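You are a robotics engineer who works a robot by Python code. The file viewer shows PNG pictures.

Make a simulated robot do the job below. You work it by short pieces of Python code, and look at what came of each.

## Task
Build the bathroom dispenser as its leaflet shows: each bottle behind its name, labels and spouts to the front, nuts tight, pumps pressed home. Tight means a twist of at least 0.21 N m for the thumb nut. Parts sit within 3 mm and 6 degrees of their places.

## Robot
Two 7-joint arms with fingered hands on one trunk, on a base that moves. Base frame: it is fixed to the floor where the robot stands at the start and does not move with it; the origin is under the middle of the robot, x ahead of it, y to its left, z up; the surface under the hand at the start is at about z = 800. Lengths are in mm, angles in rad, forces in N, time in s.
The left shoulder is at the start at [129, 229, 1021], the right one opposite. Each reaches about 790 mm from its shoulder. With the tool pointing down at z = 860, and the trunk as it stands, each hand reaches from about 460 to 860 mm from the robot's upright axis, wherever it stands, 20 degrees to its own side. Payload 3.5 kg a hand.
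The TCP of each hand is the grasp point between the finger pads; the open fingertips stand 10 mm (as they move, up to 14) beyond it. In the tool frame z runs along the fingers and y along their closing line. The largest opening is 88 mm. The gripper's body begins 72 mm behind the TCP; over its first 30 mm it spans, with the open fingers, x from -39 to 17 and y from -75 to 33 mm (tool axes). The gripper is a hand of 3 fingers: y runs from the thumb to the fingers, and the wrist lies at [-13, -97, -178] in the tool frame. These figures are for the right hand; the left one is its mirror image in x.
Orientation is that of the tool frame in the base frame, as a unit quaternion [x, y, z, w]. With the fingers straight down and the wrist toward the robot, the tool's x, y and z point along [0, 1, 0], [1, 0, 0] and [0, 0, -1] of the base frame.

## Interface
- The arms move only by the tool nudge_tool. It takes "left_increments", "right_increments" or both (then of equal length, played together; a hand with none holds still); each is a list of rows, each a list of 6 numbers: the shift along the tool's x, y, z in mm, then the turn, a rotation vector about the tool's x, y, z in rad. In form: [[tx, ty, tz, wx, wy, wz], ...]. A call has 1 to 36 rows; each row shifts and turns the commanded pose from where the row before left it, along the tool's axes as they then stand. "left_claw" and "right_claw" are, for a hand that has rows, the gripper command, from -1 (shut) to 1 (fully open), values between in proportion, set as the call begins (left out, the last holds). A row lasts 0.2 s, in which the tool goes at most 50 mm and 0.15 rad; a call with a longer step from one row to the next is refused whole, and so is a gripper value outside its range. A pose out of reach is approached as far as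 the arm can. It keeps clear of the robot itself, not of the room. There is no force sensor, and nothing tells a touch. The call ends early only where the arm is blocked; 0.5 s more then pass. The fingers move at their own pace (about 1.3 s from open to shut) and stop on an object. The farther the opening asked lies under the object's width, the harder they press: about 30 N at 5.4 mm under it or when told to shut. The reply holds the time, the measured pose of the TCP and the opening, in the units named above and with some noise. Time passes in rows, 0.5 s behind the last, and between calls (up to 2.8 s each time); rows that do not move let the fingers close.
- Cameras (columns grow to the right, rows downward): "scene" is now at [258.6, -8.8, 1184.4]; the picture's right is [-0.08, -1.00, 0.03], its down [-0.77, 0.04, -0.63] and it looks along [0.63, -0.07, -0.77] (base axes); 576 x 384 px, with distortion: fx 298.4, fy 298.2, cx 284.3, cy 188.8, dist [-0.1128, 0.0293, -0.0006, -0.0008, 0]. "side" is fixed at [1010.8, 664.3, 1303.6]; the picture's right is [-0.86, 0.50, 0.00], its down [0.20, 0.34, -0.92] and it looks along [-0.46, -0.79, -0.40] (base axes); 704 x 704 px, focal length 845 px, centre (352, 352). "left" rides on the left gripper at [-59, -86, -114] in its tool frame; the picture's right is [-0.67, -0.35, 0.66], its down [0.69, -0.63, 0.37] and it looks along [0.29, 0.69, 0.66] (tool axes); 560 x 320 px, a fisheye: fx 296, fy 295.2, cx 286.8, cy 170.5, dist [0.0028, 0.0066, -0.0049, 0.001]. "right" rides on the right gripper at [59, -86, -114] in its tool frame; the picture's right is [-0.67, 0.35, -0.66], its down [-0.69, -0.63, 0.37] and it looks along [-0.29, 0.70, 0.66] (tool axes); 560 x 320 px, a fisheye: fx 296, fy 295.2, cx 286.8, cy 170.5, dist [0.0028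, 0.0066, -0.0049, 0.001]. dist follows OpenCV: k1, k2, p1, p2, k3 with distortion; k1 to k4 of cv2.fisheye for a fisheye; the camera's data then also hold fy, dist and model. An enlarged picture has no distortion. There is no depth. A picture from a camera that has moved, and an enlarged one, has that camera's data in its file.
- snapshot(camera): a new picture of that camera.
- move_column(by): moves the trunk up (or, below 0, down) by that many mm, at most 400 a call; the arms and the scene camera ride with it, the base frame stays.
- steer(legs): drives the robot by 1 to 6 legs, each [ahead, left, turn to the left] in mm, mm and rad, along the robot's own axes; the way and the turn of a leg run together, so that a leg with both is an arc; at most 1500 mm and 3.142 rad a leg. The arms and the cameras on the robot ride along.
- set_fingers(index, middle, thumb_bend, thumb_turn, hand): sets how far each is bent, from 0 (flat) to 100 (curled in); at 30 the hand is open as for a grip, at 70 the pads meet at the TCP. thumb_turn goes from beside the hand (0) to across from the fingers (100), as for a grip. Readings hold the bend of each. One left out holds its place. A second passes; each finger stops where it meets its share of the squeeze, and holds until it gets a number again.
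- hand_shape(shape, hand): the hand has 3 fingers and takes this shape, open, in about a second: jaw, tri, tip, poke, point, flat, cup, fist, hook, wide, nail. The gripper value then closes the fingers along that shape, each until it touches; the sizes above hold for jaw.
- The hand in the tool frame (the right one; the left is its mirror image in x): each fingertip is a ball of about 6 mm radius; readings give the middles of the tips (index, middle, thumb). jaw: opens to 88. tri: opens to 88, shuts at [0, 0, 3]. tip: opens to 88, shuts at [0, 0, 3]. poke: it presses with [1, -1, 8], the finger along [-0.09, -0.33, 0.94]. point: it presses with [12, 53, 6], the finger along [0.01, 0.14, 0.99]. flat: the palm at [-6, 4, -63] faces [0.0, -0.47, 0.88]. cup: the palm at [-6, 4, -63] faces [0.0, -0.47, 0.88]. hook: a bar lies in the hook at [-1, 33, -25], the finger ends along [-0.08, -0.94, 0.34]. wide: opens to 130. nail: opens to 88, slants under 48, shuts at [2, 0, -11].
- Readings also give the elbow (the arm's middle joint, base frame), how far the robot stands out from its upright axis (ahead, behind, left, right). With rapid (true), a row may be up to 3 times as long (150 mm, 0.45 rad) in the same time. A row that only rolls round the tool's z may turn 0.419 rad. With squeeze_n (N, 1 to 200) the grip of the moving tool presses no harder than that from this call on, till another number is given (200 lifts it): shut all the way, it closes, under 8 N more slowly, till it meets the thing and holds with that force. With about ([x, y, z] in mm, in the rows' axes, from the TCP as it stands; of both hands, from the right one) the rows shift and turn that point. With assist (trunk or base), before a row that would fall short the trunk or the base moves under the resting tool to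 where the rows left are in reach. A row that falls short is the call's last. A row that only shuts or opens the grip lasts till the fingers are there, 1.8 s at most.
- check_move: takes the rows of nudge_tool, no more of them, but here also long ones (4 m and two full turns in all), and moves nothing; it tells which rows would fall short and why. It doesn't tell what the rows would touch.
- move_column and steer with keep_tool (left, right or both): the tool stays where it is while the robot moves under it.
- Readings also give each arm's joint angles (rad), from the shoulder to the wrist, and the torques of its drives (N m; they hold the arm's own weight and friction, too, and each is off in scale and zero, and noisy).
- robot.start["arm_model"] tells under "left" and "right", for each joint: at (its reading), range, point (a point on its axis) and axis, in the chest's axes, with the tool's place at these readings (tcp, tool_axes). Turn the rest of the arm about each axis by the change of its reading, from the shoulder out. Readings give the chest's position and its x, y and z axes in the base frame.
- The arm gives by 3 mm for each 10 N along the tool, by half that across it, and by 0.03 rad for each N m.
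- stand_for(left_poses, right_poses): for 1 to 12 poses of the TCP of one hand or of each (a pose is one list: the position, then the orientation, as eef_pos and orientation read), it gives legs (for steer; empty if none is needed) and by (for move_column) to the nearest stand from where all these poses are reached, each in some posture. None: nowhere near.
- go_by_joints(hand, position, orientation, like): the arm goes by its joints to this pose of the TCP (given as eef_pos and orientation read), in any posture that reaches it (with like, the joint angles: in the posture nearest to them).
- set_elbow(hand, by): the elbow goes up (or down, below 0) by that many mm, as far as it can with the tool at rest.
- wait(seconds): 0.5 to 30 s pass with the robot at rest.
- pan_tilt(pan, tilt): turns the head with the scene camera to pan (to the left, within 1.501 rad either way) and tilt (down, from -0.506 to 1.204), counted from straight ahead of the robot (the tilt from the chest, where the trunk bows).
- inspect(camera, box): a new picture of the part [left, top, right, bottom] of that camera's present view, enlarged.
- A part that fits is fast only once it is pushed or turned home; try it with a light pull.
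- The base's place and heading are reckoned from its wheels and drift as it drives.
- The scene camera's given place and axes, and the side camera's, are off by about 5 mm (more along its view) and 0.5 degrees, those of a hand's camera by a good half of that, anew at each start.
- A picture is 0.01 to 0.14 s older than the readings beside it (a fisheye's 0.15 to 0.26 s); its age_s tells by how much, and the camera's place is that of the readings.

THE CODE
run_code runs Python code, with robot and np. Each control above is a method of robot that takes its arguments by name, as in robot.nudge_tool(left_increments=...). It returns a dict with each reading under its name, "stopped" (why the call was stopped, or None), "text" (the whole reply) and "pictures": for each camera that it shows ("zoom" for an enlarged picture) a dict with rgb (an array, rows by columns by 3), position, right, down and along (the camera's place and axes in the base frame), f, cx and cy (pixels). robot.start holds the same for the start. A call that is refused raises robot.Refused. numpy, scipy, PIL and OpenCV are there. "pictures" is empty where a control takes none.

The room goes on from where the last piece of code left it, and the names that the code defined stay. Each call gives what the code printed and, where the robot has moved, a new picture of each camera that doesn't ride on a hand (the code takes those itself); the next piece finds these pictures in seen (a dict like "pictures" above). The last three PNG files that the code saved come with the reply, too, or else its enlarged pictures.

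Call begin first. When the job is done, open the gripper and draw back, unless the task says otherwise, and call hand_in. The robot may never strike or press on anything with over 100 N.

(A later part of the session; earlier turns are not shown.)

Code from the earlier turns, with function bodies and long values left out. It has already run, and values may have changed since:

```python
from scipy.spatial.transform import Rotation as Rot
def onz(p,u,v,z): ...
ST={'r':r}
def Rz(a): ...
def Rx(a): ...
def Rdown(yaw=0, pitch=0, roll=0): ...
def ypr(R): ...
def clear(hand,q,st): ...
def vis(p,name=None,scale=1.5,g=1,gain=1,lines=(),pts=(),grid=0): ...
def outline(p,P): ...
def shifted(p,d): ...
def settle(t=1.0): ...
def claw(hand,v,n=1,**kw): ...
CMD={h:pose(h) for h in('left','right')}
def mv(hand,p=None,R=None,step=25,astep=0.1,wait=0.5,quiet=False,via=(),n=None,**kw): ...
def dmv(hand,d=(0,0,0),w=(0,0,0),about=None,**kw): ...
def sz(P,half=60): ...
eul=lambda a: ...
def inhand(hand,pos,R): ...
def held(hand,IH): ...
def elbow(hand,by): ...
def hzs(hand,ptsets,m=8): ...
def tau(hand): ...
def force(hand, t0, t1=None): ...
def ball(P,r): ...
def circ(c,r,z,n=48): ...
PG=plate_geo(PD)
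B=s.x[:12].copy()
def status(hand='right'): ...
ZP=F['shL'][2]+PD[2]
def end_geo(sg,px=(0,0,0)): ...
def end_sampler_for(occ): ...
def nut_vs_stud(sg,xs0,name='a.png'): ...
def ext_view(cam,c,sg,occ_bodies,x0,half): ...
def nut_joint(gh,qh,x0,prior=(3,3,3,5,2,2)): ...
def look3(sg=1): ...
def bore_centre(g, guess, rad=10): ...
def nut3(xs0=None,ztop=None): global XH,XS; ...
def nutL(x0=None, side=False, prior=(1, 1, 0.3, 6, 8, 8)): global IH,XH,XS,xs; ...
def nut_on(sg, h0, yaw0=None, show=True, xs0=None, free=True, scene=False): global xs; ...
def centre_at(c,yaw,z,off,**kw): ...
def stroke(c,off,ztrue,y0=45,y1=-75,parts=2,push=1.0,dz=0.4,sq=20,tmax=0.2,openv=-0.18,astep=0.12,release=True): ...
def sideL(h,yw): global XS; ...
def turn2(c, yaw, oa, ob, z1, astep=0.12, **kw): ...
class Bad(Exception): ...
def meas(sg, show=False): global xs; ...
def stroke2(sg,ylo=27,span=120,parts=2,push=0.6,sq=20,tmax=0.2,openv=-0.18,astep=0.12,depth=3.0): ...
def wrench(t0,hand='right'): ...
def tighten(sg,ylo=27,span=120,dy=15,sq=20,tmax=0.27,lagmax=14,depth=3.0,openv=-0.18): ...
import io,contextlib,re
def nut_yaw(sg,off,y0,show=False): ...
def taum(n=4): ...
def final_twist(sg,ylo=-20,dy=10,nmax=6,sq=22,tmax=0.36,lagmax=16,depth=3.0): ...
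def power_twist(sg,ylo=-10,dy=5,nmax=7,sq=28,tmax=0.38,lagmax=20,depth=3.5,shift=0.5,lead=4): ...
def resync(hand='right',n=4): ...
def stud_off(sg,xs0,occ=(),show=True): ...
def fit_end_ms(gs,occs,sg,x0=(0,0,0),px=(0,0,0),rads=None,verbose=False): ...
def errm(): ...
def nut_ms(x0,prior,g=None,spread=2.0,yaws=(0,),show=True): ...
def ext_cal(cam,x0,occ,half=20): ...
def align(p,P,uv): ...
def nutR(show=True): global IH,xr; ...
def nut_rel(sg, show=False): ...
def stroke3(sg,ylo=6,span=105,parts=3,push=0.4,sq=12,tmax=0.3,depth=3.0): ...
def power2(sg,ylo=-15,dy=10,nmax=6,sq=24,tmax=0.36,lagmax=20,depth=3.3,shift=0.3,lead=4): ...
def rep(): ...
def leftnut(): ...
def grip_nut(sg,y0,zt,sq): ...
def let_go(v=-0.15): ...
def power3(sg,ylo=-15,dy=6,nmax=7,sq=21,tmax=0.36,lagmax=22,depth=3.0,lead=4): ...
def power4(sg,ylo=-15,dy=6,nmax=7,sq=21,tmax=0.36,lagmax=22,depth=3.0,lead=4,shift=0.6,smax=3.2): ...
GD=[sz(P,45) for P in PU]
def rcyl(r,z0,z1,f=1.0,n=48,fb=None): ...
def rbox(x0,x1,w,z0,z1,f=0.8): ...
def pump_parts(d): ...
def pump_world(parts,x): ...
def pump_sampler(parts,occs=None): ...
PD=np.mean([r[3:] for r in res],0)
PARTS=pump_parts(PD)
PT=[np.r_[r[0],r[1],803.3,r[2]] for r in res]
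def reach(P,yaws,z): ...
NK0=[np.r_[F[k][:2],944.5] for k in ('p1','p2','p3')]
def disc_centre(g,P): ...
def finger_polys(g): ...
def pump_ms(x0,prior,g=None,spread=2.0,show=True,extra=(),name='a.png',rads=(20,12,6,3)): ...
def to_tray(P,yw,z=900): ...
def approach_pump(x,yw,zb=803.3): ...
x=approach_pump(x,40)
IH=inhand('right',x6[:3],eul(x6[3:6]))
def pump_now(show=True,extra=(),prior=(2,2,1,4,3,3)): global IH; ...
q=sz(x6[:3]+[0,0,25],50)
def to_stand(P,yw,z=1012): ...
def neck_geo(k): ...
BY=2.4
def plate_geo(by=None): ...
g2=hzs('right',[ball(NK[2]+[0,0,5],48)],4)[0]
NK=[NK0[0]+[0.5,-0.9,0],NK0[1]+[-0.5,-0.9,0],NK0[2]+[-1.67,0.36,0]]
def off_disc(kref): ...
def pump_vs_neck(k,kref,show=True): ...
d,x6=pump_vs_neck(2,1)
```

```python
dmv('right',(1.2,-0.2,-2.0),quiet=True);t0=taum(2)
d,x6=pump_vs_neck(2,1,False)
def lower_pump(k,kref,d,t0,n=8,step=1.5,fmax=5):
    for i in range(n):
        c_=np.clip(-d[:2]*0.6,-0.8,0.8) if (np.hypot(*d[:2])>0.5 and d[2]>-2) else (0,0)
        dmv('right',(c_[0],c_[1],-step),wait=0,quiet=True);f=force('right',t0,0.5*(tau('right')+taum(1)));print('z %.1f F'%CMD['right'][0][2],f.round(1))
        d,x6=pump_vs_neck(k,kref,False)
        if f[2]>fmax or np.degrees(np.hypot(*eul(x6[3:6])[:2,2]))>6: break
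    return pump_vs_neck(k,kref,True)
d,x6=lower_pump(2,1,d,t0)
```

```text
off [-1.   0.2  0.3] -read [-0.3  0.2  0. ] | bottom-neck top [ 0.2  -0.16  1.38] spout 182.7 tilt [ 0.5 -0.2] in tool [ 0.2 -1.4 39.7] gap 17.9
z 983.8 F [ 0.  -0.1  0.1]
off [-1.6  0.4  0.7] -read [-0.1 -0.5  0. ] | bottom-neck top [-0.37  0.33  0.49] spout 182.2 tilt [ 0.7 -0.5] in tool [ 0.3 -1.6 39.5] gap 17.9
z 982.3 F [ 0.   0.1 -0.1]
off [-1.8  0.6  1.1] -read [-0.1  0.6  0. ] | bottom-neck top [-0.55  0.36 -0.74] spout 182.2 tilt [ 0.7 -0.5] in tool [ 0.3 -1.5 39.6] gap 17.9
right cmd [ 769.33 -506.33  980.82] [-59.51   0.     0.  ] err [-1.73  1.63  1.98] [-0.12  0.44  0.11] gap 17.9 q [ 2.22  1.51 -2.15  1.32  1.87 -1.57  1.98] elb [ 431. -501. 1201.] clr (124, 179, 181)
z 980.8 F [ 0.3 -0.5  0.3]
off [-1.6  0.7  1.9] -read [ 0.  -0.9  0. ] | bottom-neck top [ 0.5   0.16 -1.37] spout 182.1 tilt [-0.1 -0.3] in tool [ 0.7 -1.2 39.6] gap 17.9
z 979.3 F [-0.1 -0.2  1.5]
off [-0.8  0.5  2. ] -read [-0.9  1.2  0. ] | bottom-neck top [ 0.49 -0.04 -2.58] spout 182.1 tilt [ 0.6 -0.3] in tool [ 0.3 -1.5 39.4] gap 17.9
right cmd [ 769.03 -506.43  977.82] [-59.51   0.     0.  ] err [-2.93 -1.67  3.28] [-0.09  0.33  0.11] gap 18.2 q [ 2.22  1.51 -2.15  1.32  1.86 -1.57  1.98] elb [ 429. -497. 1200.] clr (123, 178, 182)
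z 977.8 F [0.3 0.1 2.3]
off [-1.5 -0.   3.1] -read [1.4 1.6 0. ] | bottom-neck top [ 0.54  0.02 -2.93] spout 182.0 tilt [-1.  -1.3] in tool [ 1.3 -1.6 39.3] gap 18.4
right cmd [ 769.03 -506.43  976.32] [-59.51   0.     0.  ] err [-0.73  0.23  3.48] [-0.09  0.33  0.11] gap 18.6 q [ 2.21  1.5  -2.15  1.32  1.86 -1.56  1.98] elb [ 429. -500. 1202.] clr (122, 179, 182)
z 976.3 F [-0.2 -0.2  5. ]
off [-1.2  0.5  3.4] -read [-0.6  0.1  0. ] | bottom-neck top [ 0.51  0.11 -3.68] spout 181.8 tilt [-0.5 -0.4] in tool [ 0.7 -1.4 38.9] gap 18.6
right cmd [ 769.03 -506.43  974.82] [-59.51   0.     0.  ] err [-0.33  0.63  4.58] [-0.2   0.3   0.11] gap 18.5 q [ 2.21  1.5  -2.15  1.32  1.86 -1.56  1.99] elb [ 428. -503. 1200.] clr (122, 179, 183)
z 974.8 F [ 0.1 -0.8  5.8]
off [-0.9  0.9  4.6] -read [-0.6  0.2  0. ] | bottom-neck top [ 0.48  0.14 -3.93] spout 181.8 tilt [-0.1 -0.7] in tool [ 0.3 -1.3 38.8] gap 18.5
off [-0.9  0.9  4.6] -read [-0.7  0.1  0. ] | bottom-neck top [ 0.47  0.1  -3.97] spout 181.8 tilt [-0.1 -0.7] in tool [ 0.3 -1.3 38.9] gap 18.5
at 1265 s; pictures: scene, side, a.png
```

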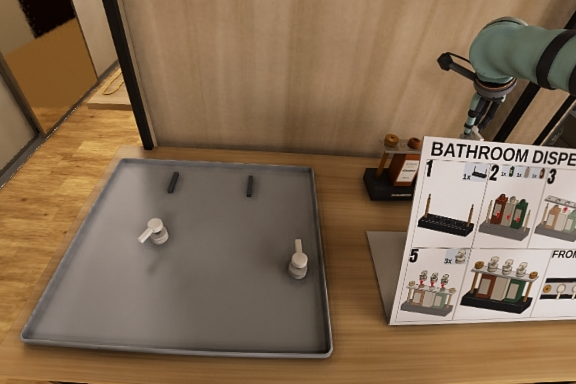

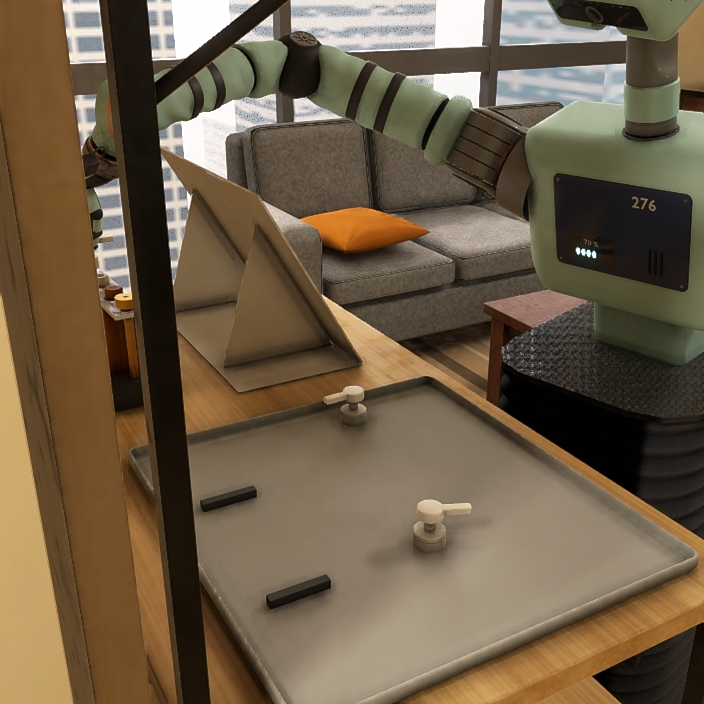

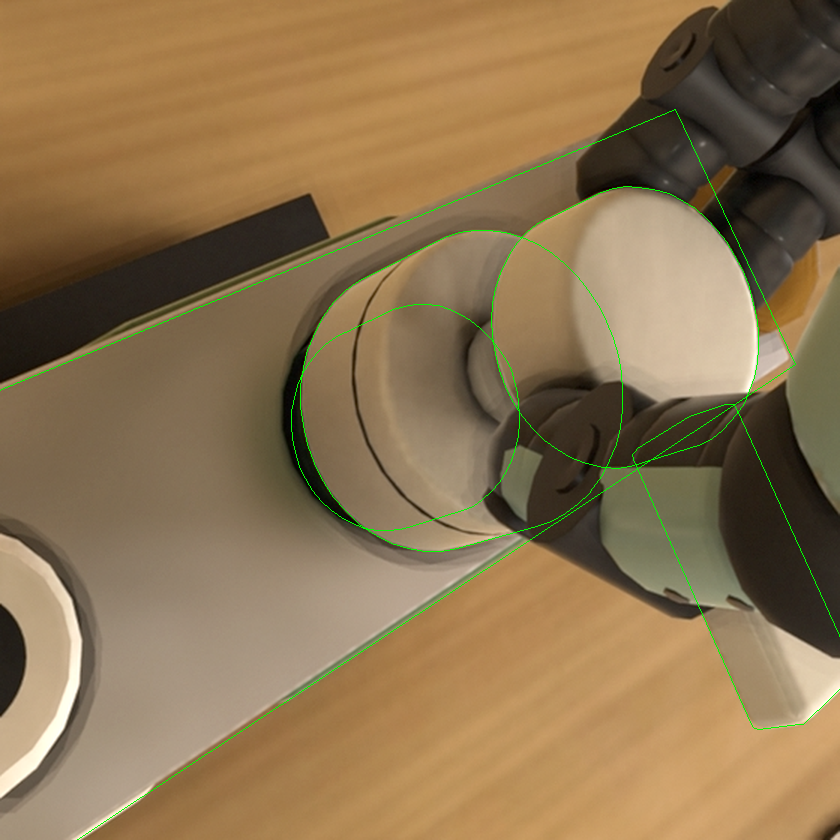

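```python
pn,Rn=held('right',IH)
dmv('right',(0,0,0),w=(0,0,1.2),about=pn,quiet=True)
d,x6=lower_pump(2,1,d,t0,n=4,step=1.5,fmax=10.5)
```

```text
right cmd [ 769.05 -506.42  974.82] [-58.31   0.     0.  ] err [-0.45  0.72  4.08] [0.08 0.14 0.11] gap 18.5 q [ 2.21  1.51 -2.15  1.32  1.85 -1.54  1.96] elb [ 430. -503. 1195.] clr (121, 177, 183)
right cmd [ 769.05 -506.42  973.32] [-58.31   0.     0.  ] err [-0.35  0.52  5.38] [0.08 0.14 0.11] gap 18.5 q [ 2.21  1.51 -2.15  1.32  1.85 -1.54  1.96] elb [ 430. -503. 1195.] clr (121, 177, 184)
z 973.3 F [ 0.5 -0.4  7.2]
off [-0.4  0.6  5.3] -read [-0.1  0.1  0. ] | bottom-neck top [ 0.43 -0.12 -4.57] spout 182.1 tilt [ 0.8 -0.7] in tool [-0.2 -1.6 38.7] gap 18.5
right cmd [ 769.05 -506.42  971.82] [-58.31   0.     0.  ] err [0.35 0.12 6.58] [0.08 0.14 0.11] gap 18.6 q [ 2.2   1.51 -2.15  1.32  1.85 -1.54  1.96] elb [ 430. -503. 1195.] clr (120, 177, 184)
z 971.8 F [ 0.1 -1.2  9. ]
off [-0.2  1.7  6.5] -read [-0.7  1.4  0. ] | bottom-neck top [ 0.42  0.08 -4.81] spout 182.5 tilt [1.1 0.5] in tool [-0.8 -0.9 38.6] gap 18.6
right cmd [ 769.05 -506.42  970.32] [-58.31   0.     0.  ] err [1.05 0.22 7.18] [0.11 0.03 0.11] gap 18.6 q [ 2.2   1.51 -2.15  1.32  1.84 -1.54  1.96] elb [ 429. -504. 1198.] clr (120, 177, 185)
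z 970.3 F [ 0.6 -1.1 10.5]
off [-0.2  1.3  6.9] -read [-1.3  1.1  0. ] | bottom-neck top [ 0.44  0.07 -5.41] spout 182.9 tilt [0.6 0.5] in tool [-0.6 -1.2 38.2] gap 18.8
off [-0.2  1.3  6.9] -read [-1.2  1.2  0. ] | bottom-neck top [ 0.43  0.08 -5.44] spout 182.9 tilt [0.6 0.5] in tool [-0.6 -1.3 38.1] gap 18.6
at 1273 s; pictures: scene, side, a.png
```

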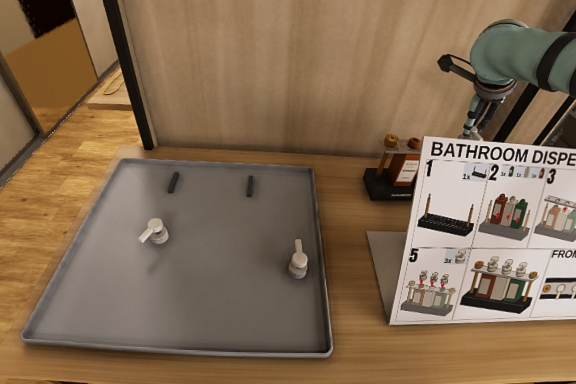

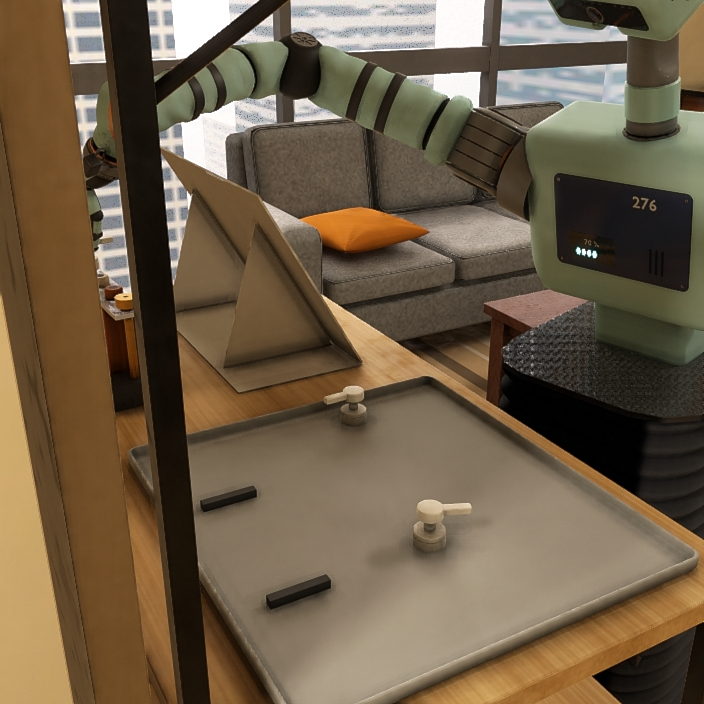

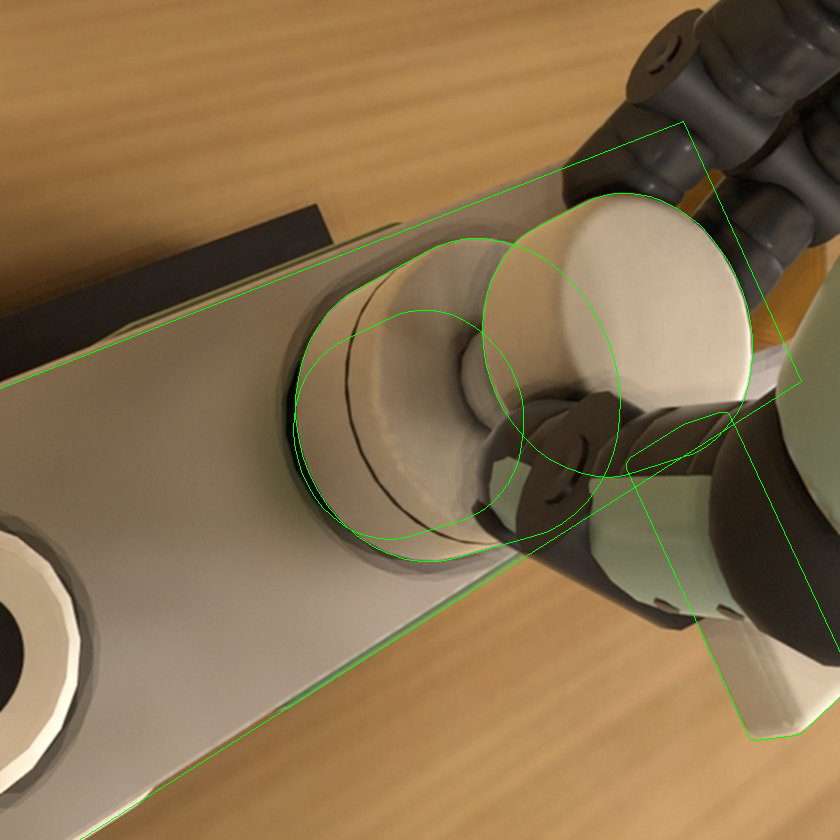

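```python
dmv('right',(0,0,5.5),n=4,quiet=True);print(force('right',t0).round(1))
d,x6=pump_vs_neck(2,1,False)
claw('right',-0.1);settle(0.8)
d,x6=pump_vs_neck(2,1,True)
```

```text
right cmd [ 769.05 -506.42  975.82] [-58.31   0.     0.  ] err [-0.35  1.92  2.38] [0.16 0.28 0.11] gap 18.6 q [ 2.21  1.51 -2.15  1.33  1.85 -1.55  1.97] elb [ 427. -502. 1198.] clr (120, 177, 184)
[-0.6 -0.8  2.7]
off [-0.6  1.4  2.4] -read [-0.3 -0.5  0. ] | bottom-neck top [ 0.55 -0.   -5.5 ] spout 183.1 tilt [0.7 0.7] in tool [-0.2 -0.8 39.2] gap 18.6
right gap 38.7 tips [[7.0, 25.0, 3.0], [-7.3, 26.3, 4.2], [-0.4, -26.9, 3.0]] bend [52.0, 52.0, 52.0, 100.0] None
off [-0.8  1.3  0.7] -read [-0.8  0.   0. ] | bottom-neck top [ 0.47 -0.41 -6.43] spout 183.1 tilt [0.7 0.5] in tool [-0.3 -0.5 38.4] gap 38.9
at 1279 s; pictures: scene, side, a.png
```

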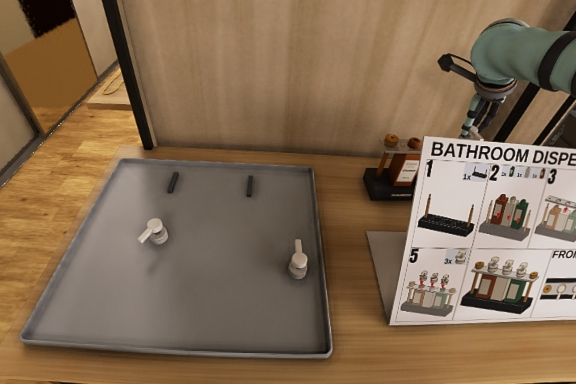

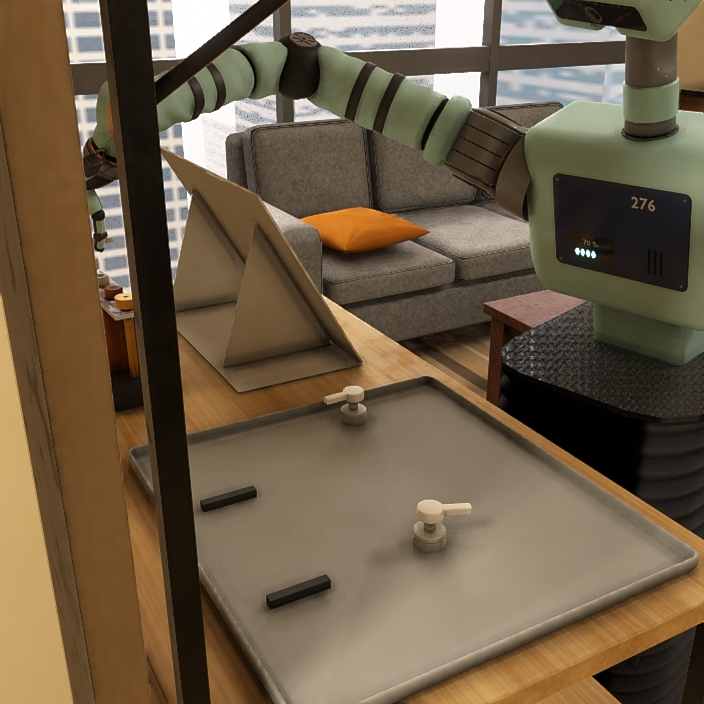

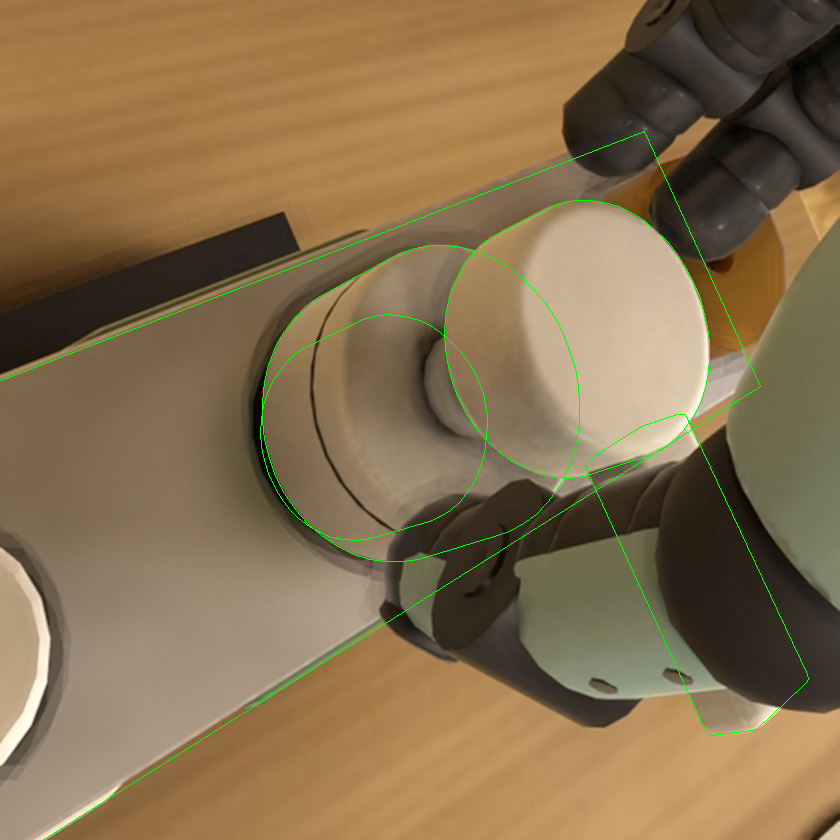

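```python
def pump_on(k,kref,z0,yaw0=183,show=True):
    o,e=off_disc(kref)
    with contextlib.redirect_stdout(io.StringIO()):
        x,g=pump_ms(np.r_[NK[k]+[0,0,z0]-o,yaw0,0,0],(2,2,2,4,2,2),spread=1.5,show=show)
    d=x[:3]+o-NK[k]
    # slide along the view ray onto the neck's axis
    c=np.array(g['position'])+o;a=x[:3]+o-c;t=((NK[k]+AX[k]-c)[:2]@a[:2])/(a[:2]@a[:2]);P=c+t*a
    print('   pump',k,'off',o.round(1),'bottom-neck top',d.round(2),'on axis z %.2f'%(P[2]-NK[k][2]),'spout %.1f'%(x[3]%360),'tilt',np.degrees(eul(x[3:6])[:2,2]).round(1))
    return d,x,o
AX=[np.zeros(3),np.zeros(3),np.array([0.45,0,0])]
dmv('right',(0,0,24),step=8,quiet=True)
d,x,o=pump_on(2,1,-6)
claw('right',-1,squeeze_n=30);settle(0.8);tt=np.array(ST['r']['right_fingertips']);print(tt,tt.mean(0))
CP=np.array([0,1.0,0])
def press_pos(k,o,ztip,yw):
    R=Rdown(yw);p=np.r_[(NK[k]+AX[k]-o)[:2],0]-R@CP;p[2]=ztip+9-o[2];return p,R
mv('right',*press_pos(2,o,NK[2][2]+d[2]+42.3+3,-58),step=4)
d,x,o=pump_on(2,1,-6)
```

```text
pump 2 off [-1.8 -0.5  1.5] bottom-neck top [ 0.5  -0.1  -5.62] on axis z -5.45 spout 183.1 tilt [0.6 0.7]
right gap 0.0 tips [[8.2, -1.0, 2.3], [-7.6, 1.4, 2.2], [-0.2, -1.2, 0.1]] bend [71.0, 72.0, 70.0, 100.0] None
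[[ 6.9 -1.6  2.3]
 [-8.2  0.4  1.6]
 [ 0.1  3.4 -1.4]] [-0.4   0.73  0.83]
right cmd [ 769.03 -503.07  991.67] [-58.   0.   0.] err [-0.13  0.87  0.23] [-0.24  0.41  0.3 ] gap 0.0 q [ 2.23  1.51 -2.13  1.32  1.86 -1.59  1.96] elb [ 427. -500. 1202.] clr (130, 179, 175)
   pump 2 off [-1.2  0.4  0.2] bottom-neck top [ 0.32 -0.12 -6.21] on axis z -6.02 spout 182.6 tilt [0.6 0.2]
at 1288 s; pictures: scene, side, a.png
```

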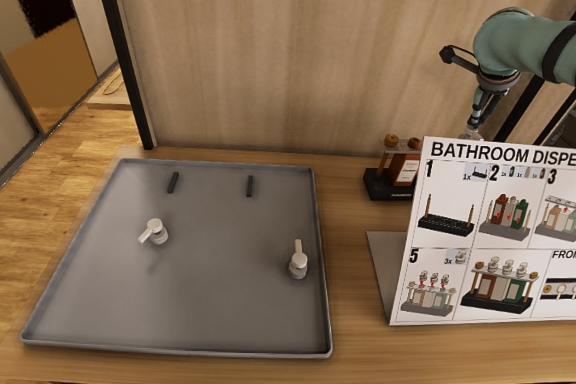

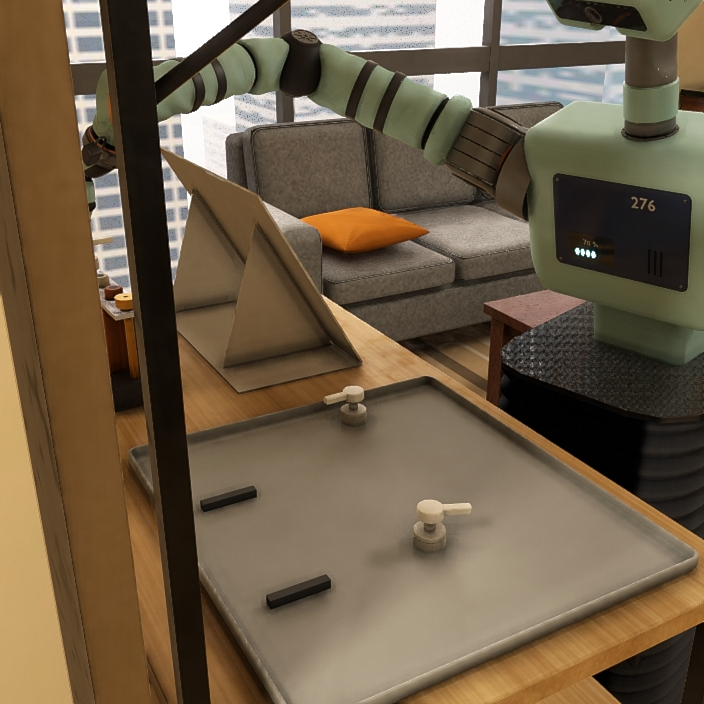

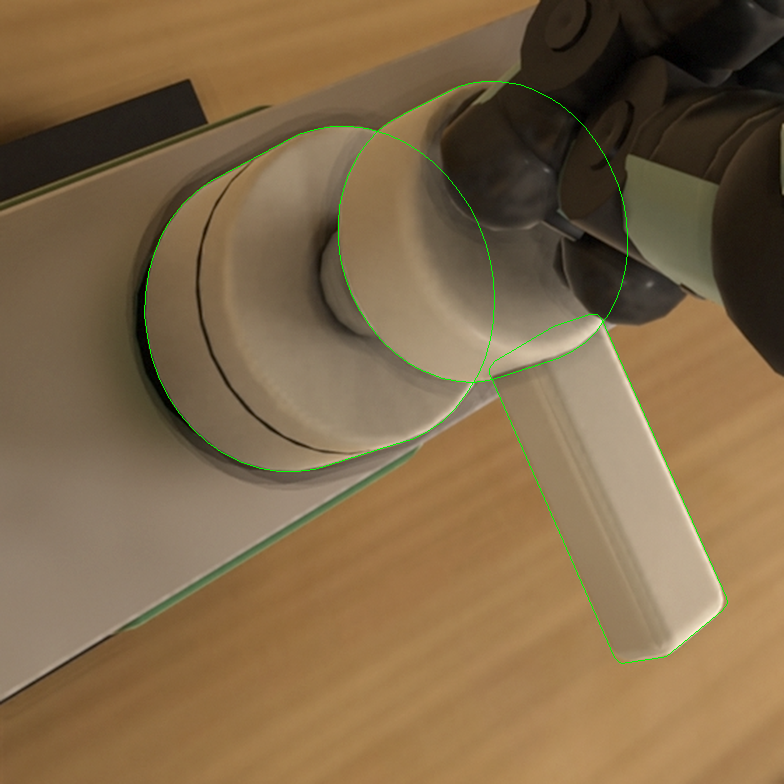

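```python
CP=np.array([-0.5,-0.3,0])
mv('right',*press_pos(2,o,NK[2][2]-5.8+42.3+1.5,-58),step=4,quiet=True)
t0=taum(3);e0=errm()
def press_steps(k,kref,z0,n,step=3,fmax=45,lat=0.15):
    out=[]
    for i in range(n):
        W=wrench(t0)[0];c_=np.clip(-lat*W[:2],-1,1)*(np.hypot(*W[:2])>3)
        with contextlib.redirect_stdout(io.StringIO()): dmv('right',(c_[0],c_[1],-step),n=2,wait=0.5,quiet=True)
        W=wrench(t0)[0];e=errm()-e0
        print('cmd z %.1f'%CMD['right'][0][2],'give',e.round(1),'W',W[:3].round(1),'dJ1 %.1f'%(tau('right')-t0)[0],'tips',ST['r']['right_fingertips'])
        try: d,x,o=pump_on(k,kref,z0);z0=d[2]
        except Bad as b: print(b);break
        if -W[2]>fmax or np.hypot(*W[:2])>10 or ST['r']['stopped']: break
    return z0
z0=press_steps(2,1,-6,5)
```

```text
cmd z 988.3 give [-2.  -1.7  1.1] W [-0.5  0.4 -1.2] dJ1 -0.6 tips [[6.9, -1.6, 2.3], [-8.2, 0.4, 1.6], [0.1, 3.4, -1.4]]
   pump 2 off [-1.8  0.7  1.3] bottom-neck top [ 0.28 -0.06 -6.06] on axis z -5.96 spout 182.7 tilt [0.6 0.2]
cmd z 985.3 give [-2.1 -1.5  3.9] W [-0.3  0.9 -5.3] dJ1 -2.4 tips [[6.9, -1.6, 2.3], [-8.2, 0.4, 1.6], [0.1, 3.4, -1.4]]
   pump 2 off [-1.7  0.9  4.1] bottom-neck top [ 0.29  0.1  -5.94] on axis z -6.09 spout 182.6 tilt [0.5 0.3]
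cmd z 982.3 give [-0.8 -1.7  5.9] W [ -0.9  -0.3 -11.2] dJ1 -5.4 tips [[6.0, -2.5, 1.9], [-7.7, -0.3, 1.2], [0.1, 3.4, -1.4]]
   pump 2 off [-2.2  1.6  6.1] bottom-neck top [ 0.24 -0.15 -6.72] on axis z -6.49 spout 182.9 tilt [-0.6  2. ]
cmd z 979.3 give [-1.6 -1.1  5.4] W [-0.9 -0.1 -9.2] dJ1 -4.4 tips [[6.0, -2.5, 1.9], [-7.7, -0.3, 1.2], [0.1, 3.4, -1.4]]
   pump 2 off [-2.2  1.1  5.6] bottom-neck top [  0.23  -0.26 -10.29] on axis z -9.88 spout 183.2 tilt [-0.5  1.5]
cmd z 976.3 give [-1.9  0.   8. ] W [ -1.9   3.  -16.3] dJ1 -7.3 tips [[6.0, -2.5, 1.9], [-7.7, -0.3, 1.2], [-0.2, 2.5, -1.8]]
   pump 2 off [-2.6  2.4  8.2] bottom-neck top [  0.27   0.18 -10.64] on axis z -10.91 spout 183.2 tilt [-1.2  2.5]
at 1318 s; pictures: scene, side, a.png
```

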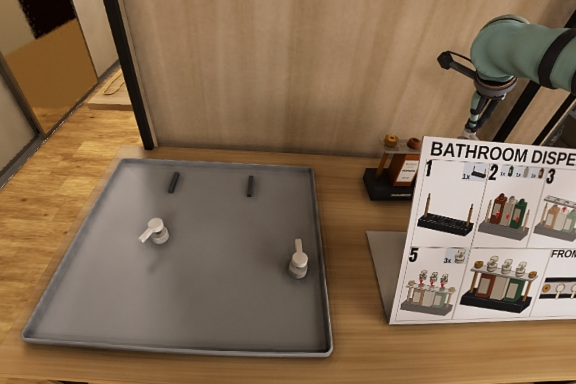

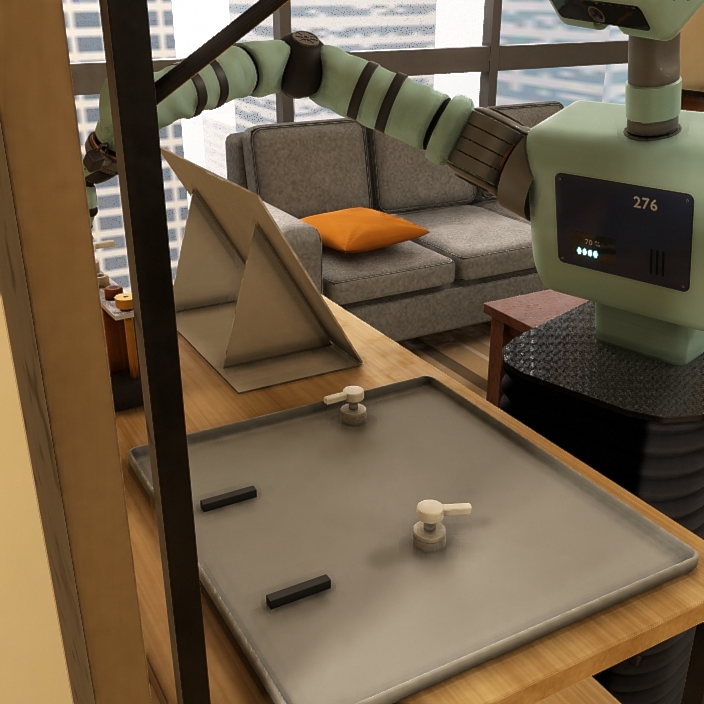

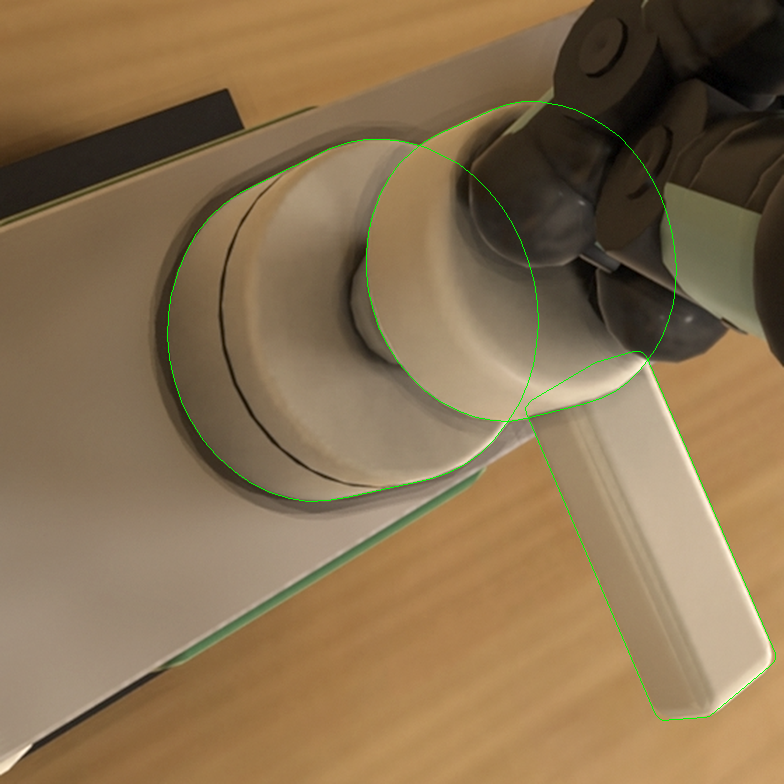

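```python
z0=press_steps(2,1,z0,3,step=2.5,fmax=29)
```

```text
cmd z 973.8 give [-2.1 -0.6 11.6] W [  0.7   2.1 -17.8] dJ1 -7.9 tips [[6.6, -3.1, 0.9], [-7.7, -0.3, 1.2], [-0.2, 2.5, -1.8]]
   pump 2 off [-2.   2.2 11.8] bottom-neck top [ 0.69  0.34 -9.34] on axis z -9.87 spout 183.6 tilt [-1.  2.]
cmd z 971.3 give [-2.1 -0.3 14.1] W [  1.3   4.1 -22.6] dJ1 -9.6 tips [[6.0, -2.1, 1.2], [-7.7, -0.3, 1.2], [-0.2, 2.5, -1.8]]
   pump 2 off [-1.9  2.5 14.3] bottom-neck top [ 0.68  0.55 -9.23] on axis z -10.09 spout 183.6 tilt [-1.   2.1]
cmd z 968.8 give [-2.1  0.  16.3] W [  0.2   3.4 -28.2] dJ1 -12.5 tips [[6.0, -2.1, 1.2], [-7.7, -0.3, 1.2], [-0.2, 2.5, -1.8]]
   pump 2 off [-1.9  2.7 16.5] bottom-neck top [ 0.73  0.27 -9.63] on axis z -10.06 spout 183.8 tilt [-1.4  2. ]
at 1326 s; pictures: scene, side, a.png
```

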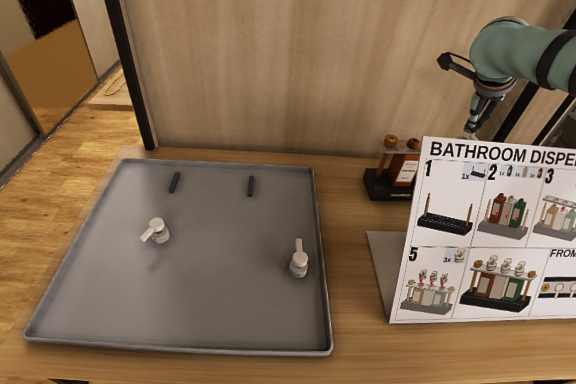

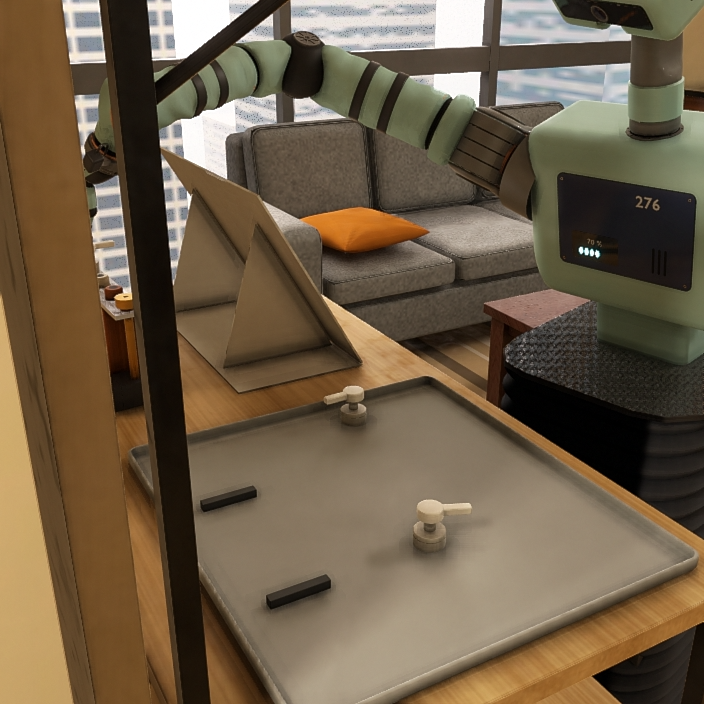

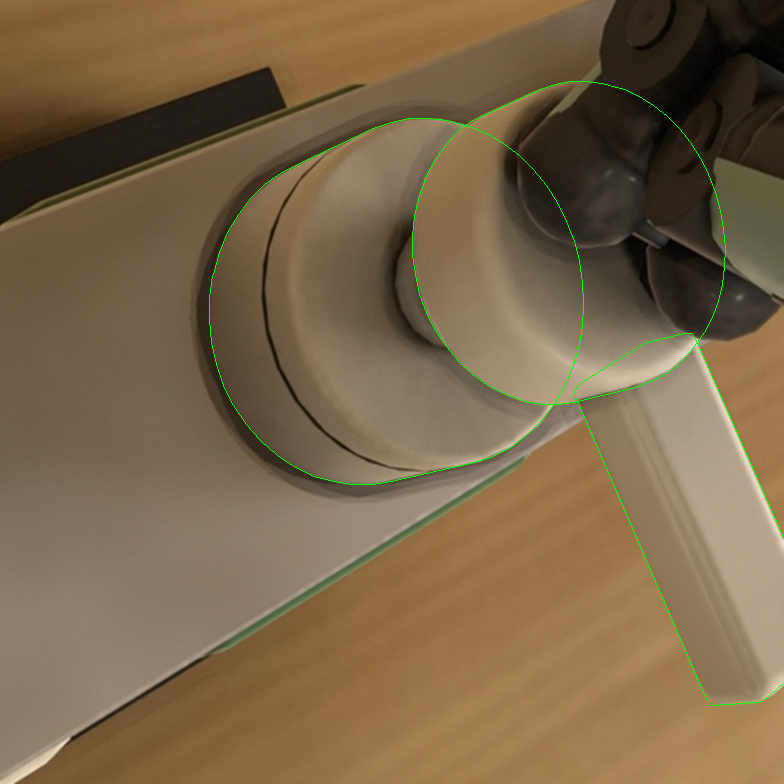

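```python
dmv('right',(0,0,16),n=5,quiet=True);dmv('right',(0,0,18),n=3,quiet=True)
claw('right',0.1,squeeze_n=14);resync(n=3)
d,x,o=pump_on(2,1,-10.5,show=False)
def groove(x): 
    R=eul(x[3:6]) if len(x)==6 else Rz(x[3]); return circ((0,0),PD[0],GRV,48)@R.T+x[:3]
GRV=11.4
g1=shifted(hzs('right',[ball(NK[2]+[0,0,10]-o,36)],4)[0],o)
mv('right',NK[2]+[0,-12,62],Rdown(5));resync(n=3)
d,x2,o2=pump_on(2,1,-10.5,show=False)
g2=shifted(hzs('right',[ball(NK[2]+[0,0,10]-o2,36)],4)[0],o2)
xa=x.copy();xa[:3]+=o;xb=x2.copy();xb[:3]+=o2
vis(g1,'a.png',1.3,0.8,1.2,lines=[outline(g1,b) for b in pump_world(PARTS,xa)]+[groove(xa)])
vis(g2,'b.png',1.3,0.8,1.2,lines=[outline(g2,b) for b in pump_world(PARTS,xb)]+[groove(xb)])
q=GD[0];xx=PT[0];vis(q,'c.png',1.2,0.8,1.3,lines=[groove(xx)])
```

```text
right gap 48.9 tips [[6.6, 29.8, 4.4], [-8.0, 30.0, 2.6], [0.3, -31.2, 3.3]] bend [48.0, 48.0, 47.0, 100.0] None
resync [-0.81  1.1   0.76] [-0.35  0.38  0.3 ]
   pump 2 off [-0.6  0.6 -0. ] bottom-neck top [  0.68  -0.14 -10.3 ] on axis z -10.06 spout 184.0 tilt [-1.1  0.9]
right cmd [ 767.26 -516.44 1006.5 ] [5. 0. 0.] err [-0.16 -1.16  1.9 ] [-0.18  0.48  0.27] gap 48.6 q [ 2.05  1.74 -1.87  1.25  2.17 -1.1   0.35] elb [ 381. -548. 1177.] clr (132, 102, 169)
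resync [-0.16 -1.06  2.  ] [-0.11  0.56  0.19]
   pump 2 off [-0.5 -0.1  0. ] bottom-neck top [-0.17 -0.52 -9.04] on axis z -9.74 spout 183.9 tilt [-1.2  1.2]
at 1339 s; pictures: scene, side, a.png, b.png, c.png
```

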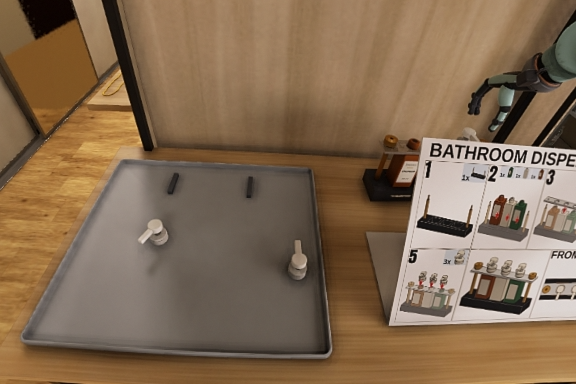

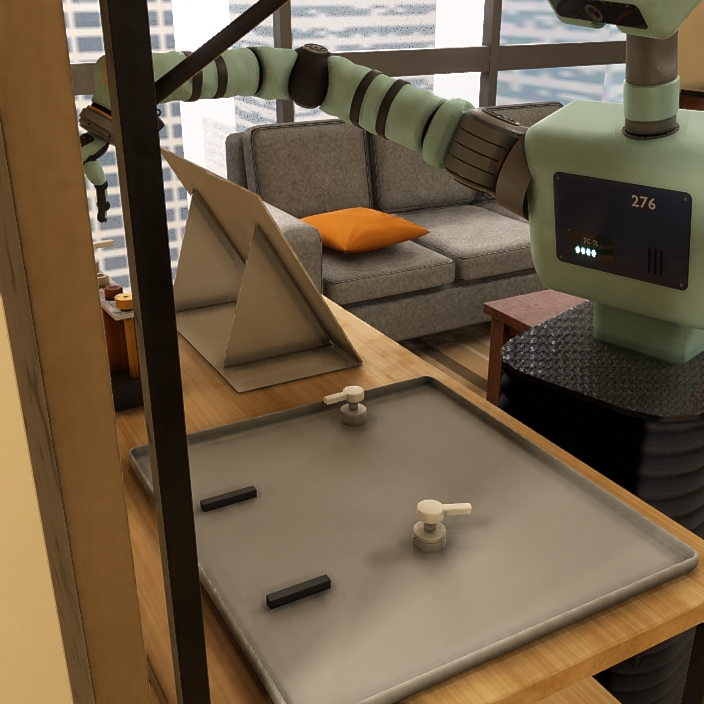

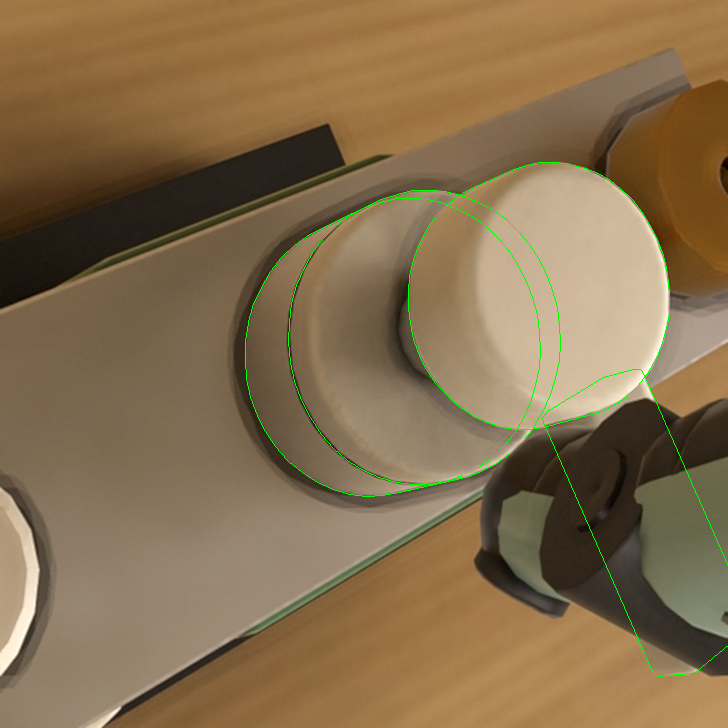

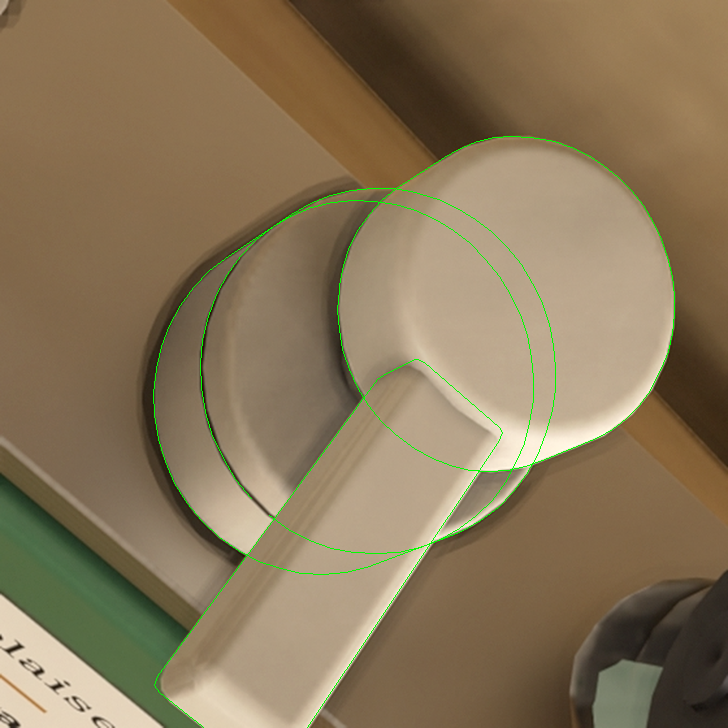

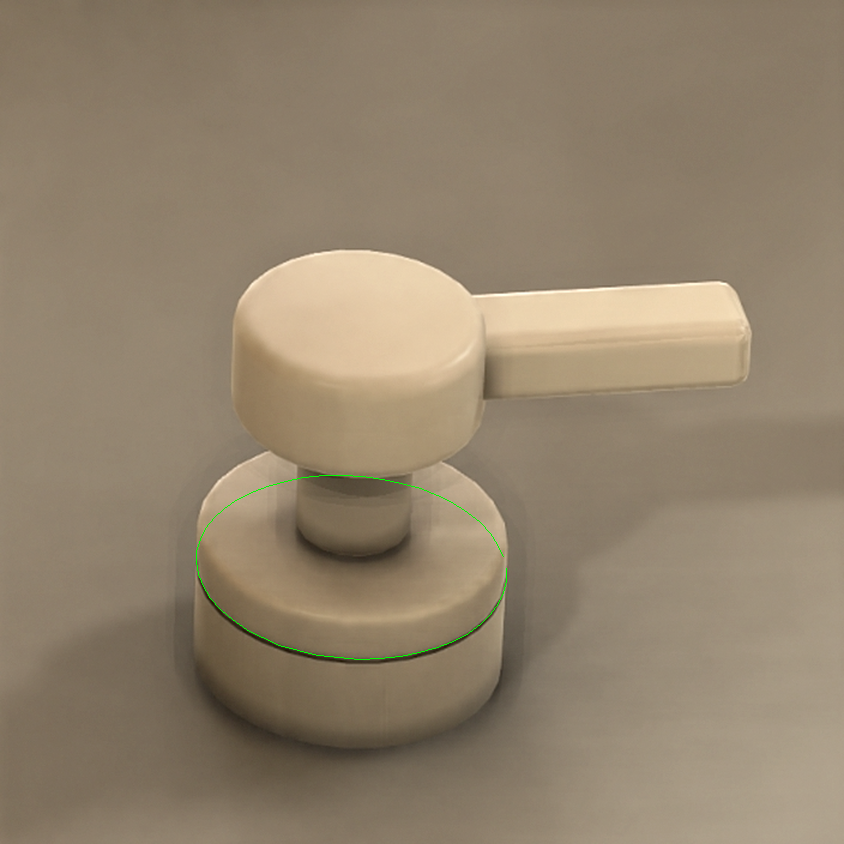

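```python
SIDE0=sz(NK[0]+[0,0,10],40)
vis(SIDE0,'b.png',1.3,0.8,1.3,grid=50)
dmv('right',(0,0,15),quiet=True)
mv('right',[765,-420,1025],Rdown(15),wait=0,quiet=True)
def to_tray(P,yw,z=900):
    for p,y in [([750,-300,1025],30),([700,-210,1022],32),([640,-110,1010],36)]:
        with contextlib.redirect_stdout(io.StringIO()): mv('right',p,Rdown(y),wait=0,quiet=True)
    mv('right',[P[0],P[1],980],Rdown((36+yw)/2),wait=0);mv('right',[P[0],P[1],z],Rdown(yw));resync(n=3)
to_tray(PT[2],62,z=905)
claw('right',0.0)
x,g=pump_ms(PT[2]+[2,0.7,0,0],(3,3,1,4),spread=3,rads=(30,16,8,3))
```

```text
right cmd [ 540.89 -148.07  980.  ] [49.  0.  0.] err [-1.99 -2.03  0.3 ] [0.12 0.32 0.14] gap 49.1 q [ 2.31  1.55 -1.86  2.36  1.75 -0.95  1.03] elb [ 413. -508. 1221.] clr (136, 193, 240)
right cmd [ 540.89 -148.07  905.  ] [62.  0.  0.] err [-2.69 -2.13  1.8 ] [0.03 0.58 0.12] gap 49.1 q [ 2.1   1.51 -1.92  2.34  1.55 -0.68  0.74] elb [ 432. -504. 1193.] clr (97, 144, 259)
resync [-2.75 -2.2   1.9 ] [0.03 0.58 0.12]
right gap 43.0 tips [[8.5, 26.8, 3.3], [-7.8, 27.2, 3.1], [0.6, -28.1, 2.4]] bend [50.0, 50.0, 51.0, 100.0] None
pump [ 543.7  -148.47  802.94    1.71] inl 228 med 0.45 base in tool [ -4.07   4.21 103.96]
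at 1352 s; pictures: scene, side, b.png, a.png
```

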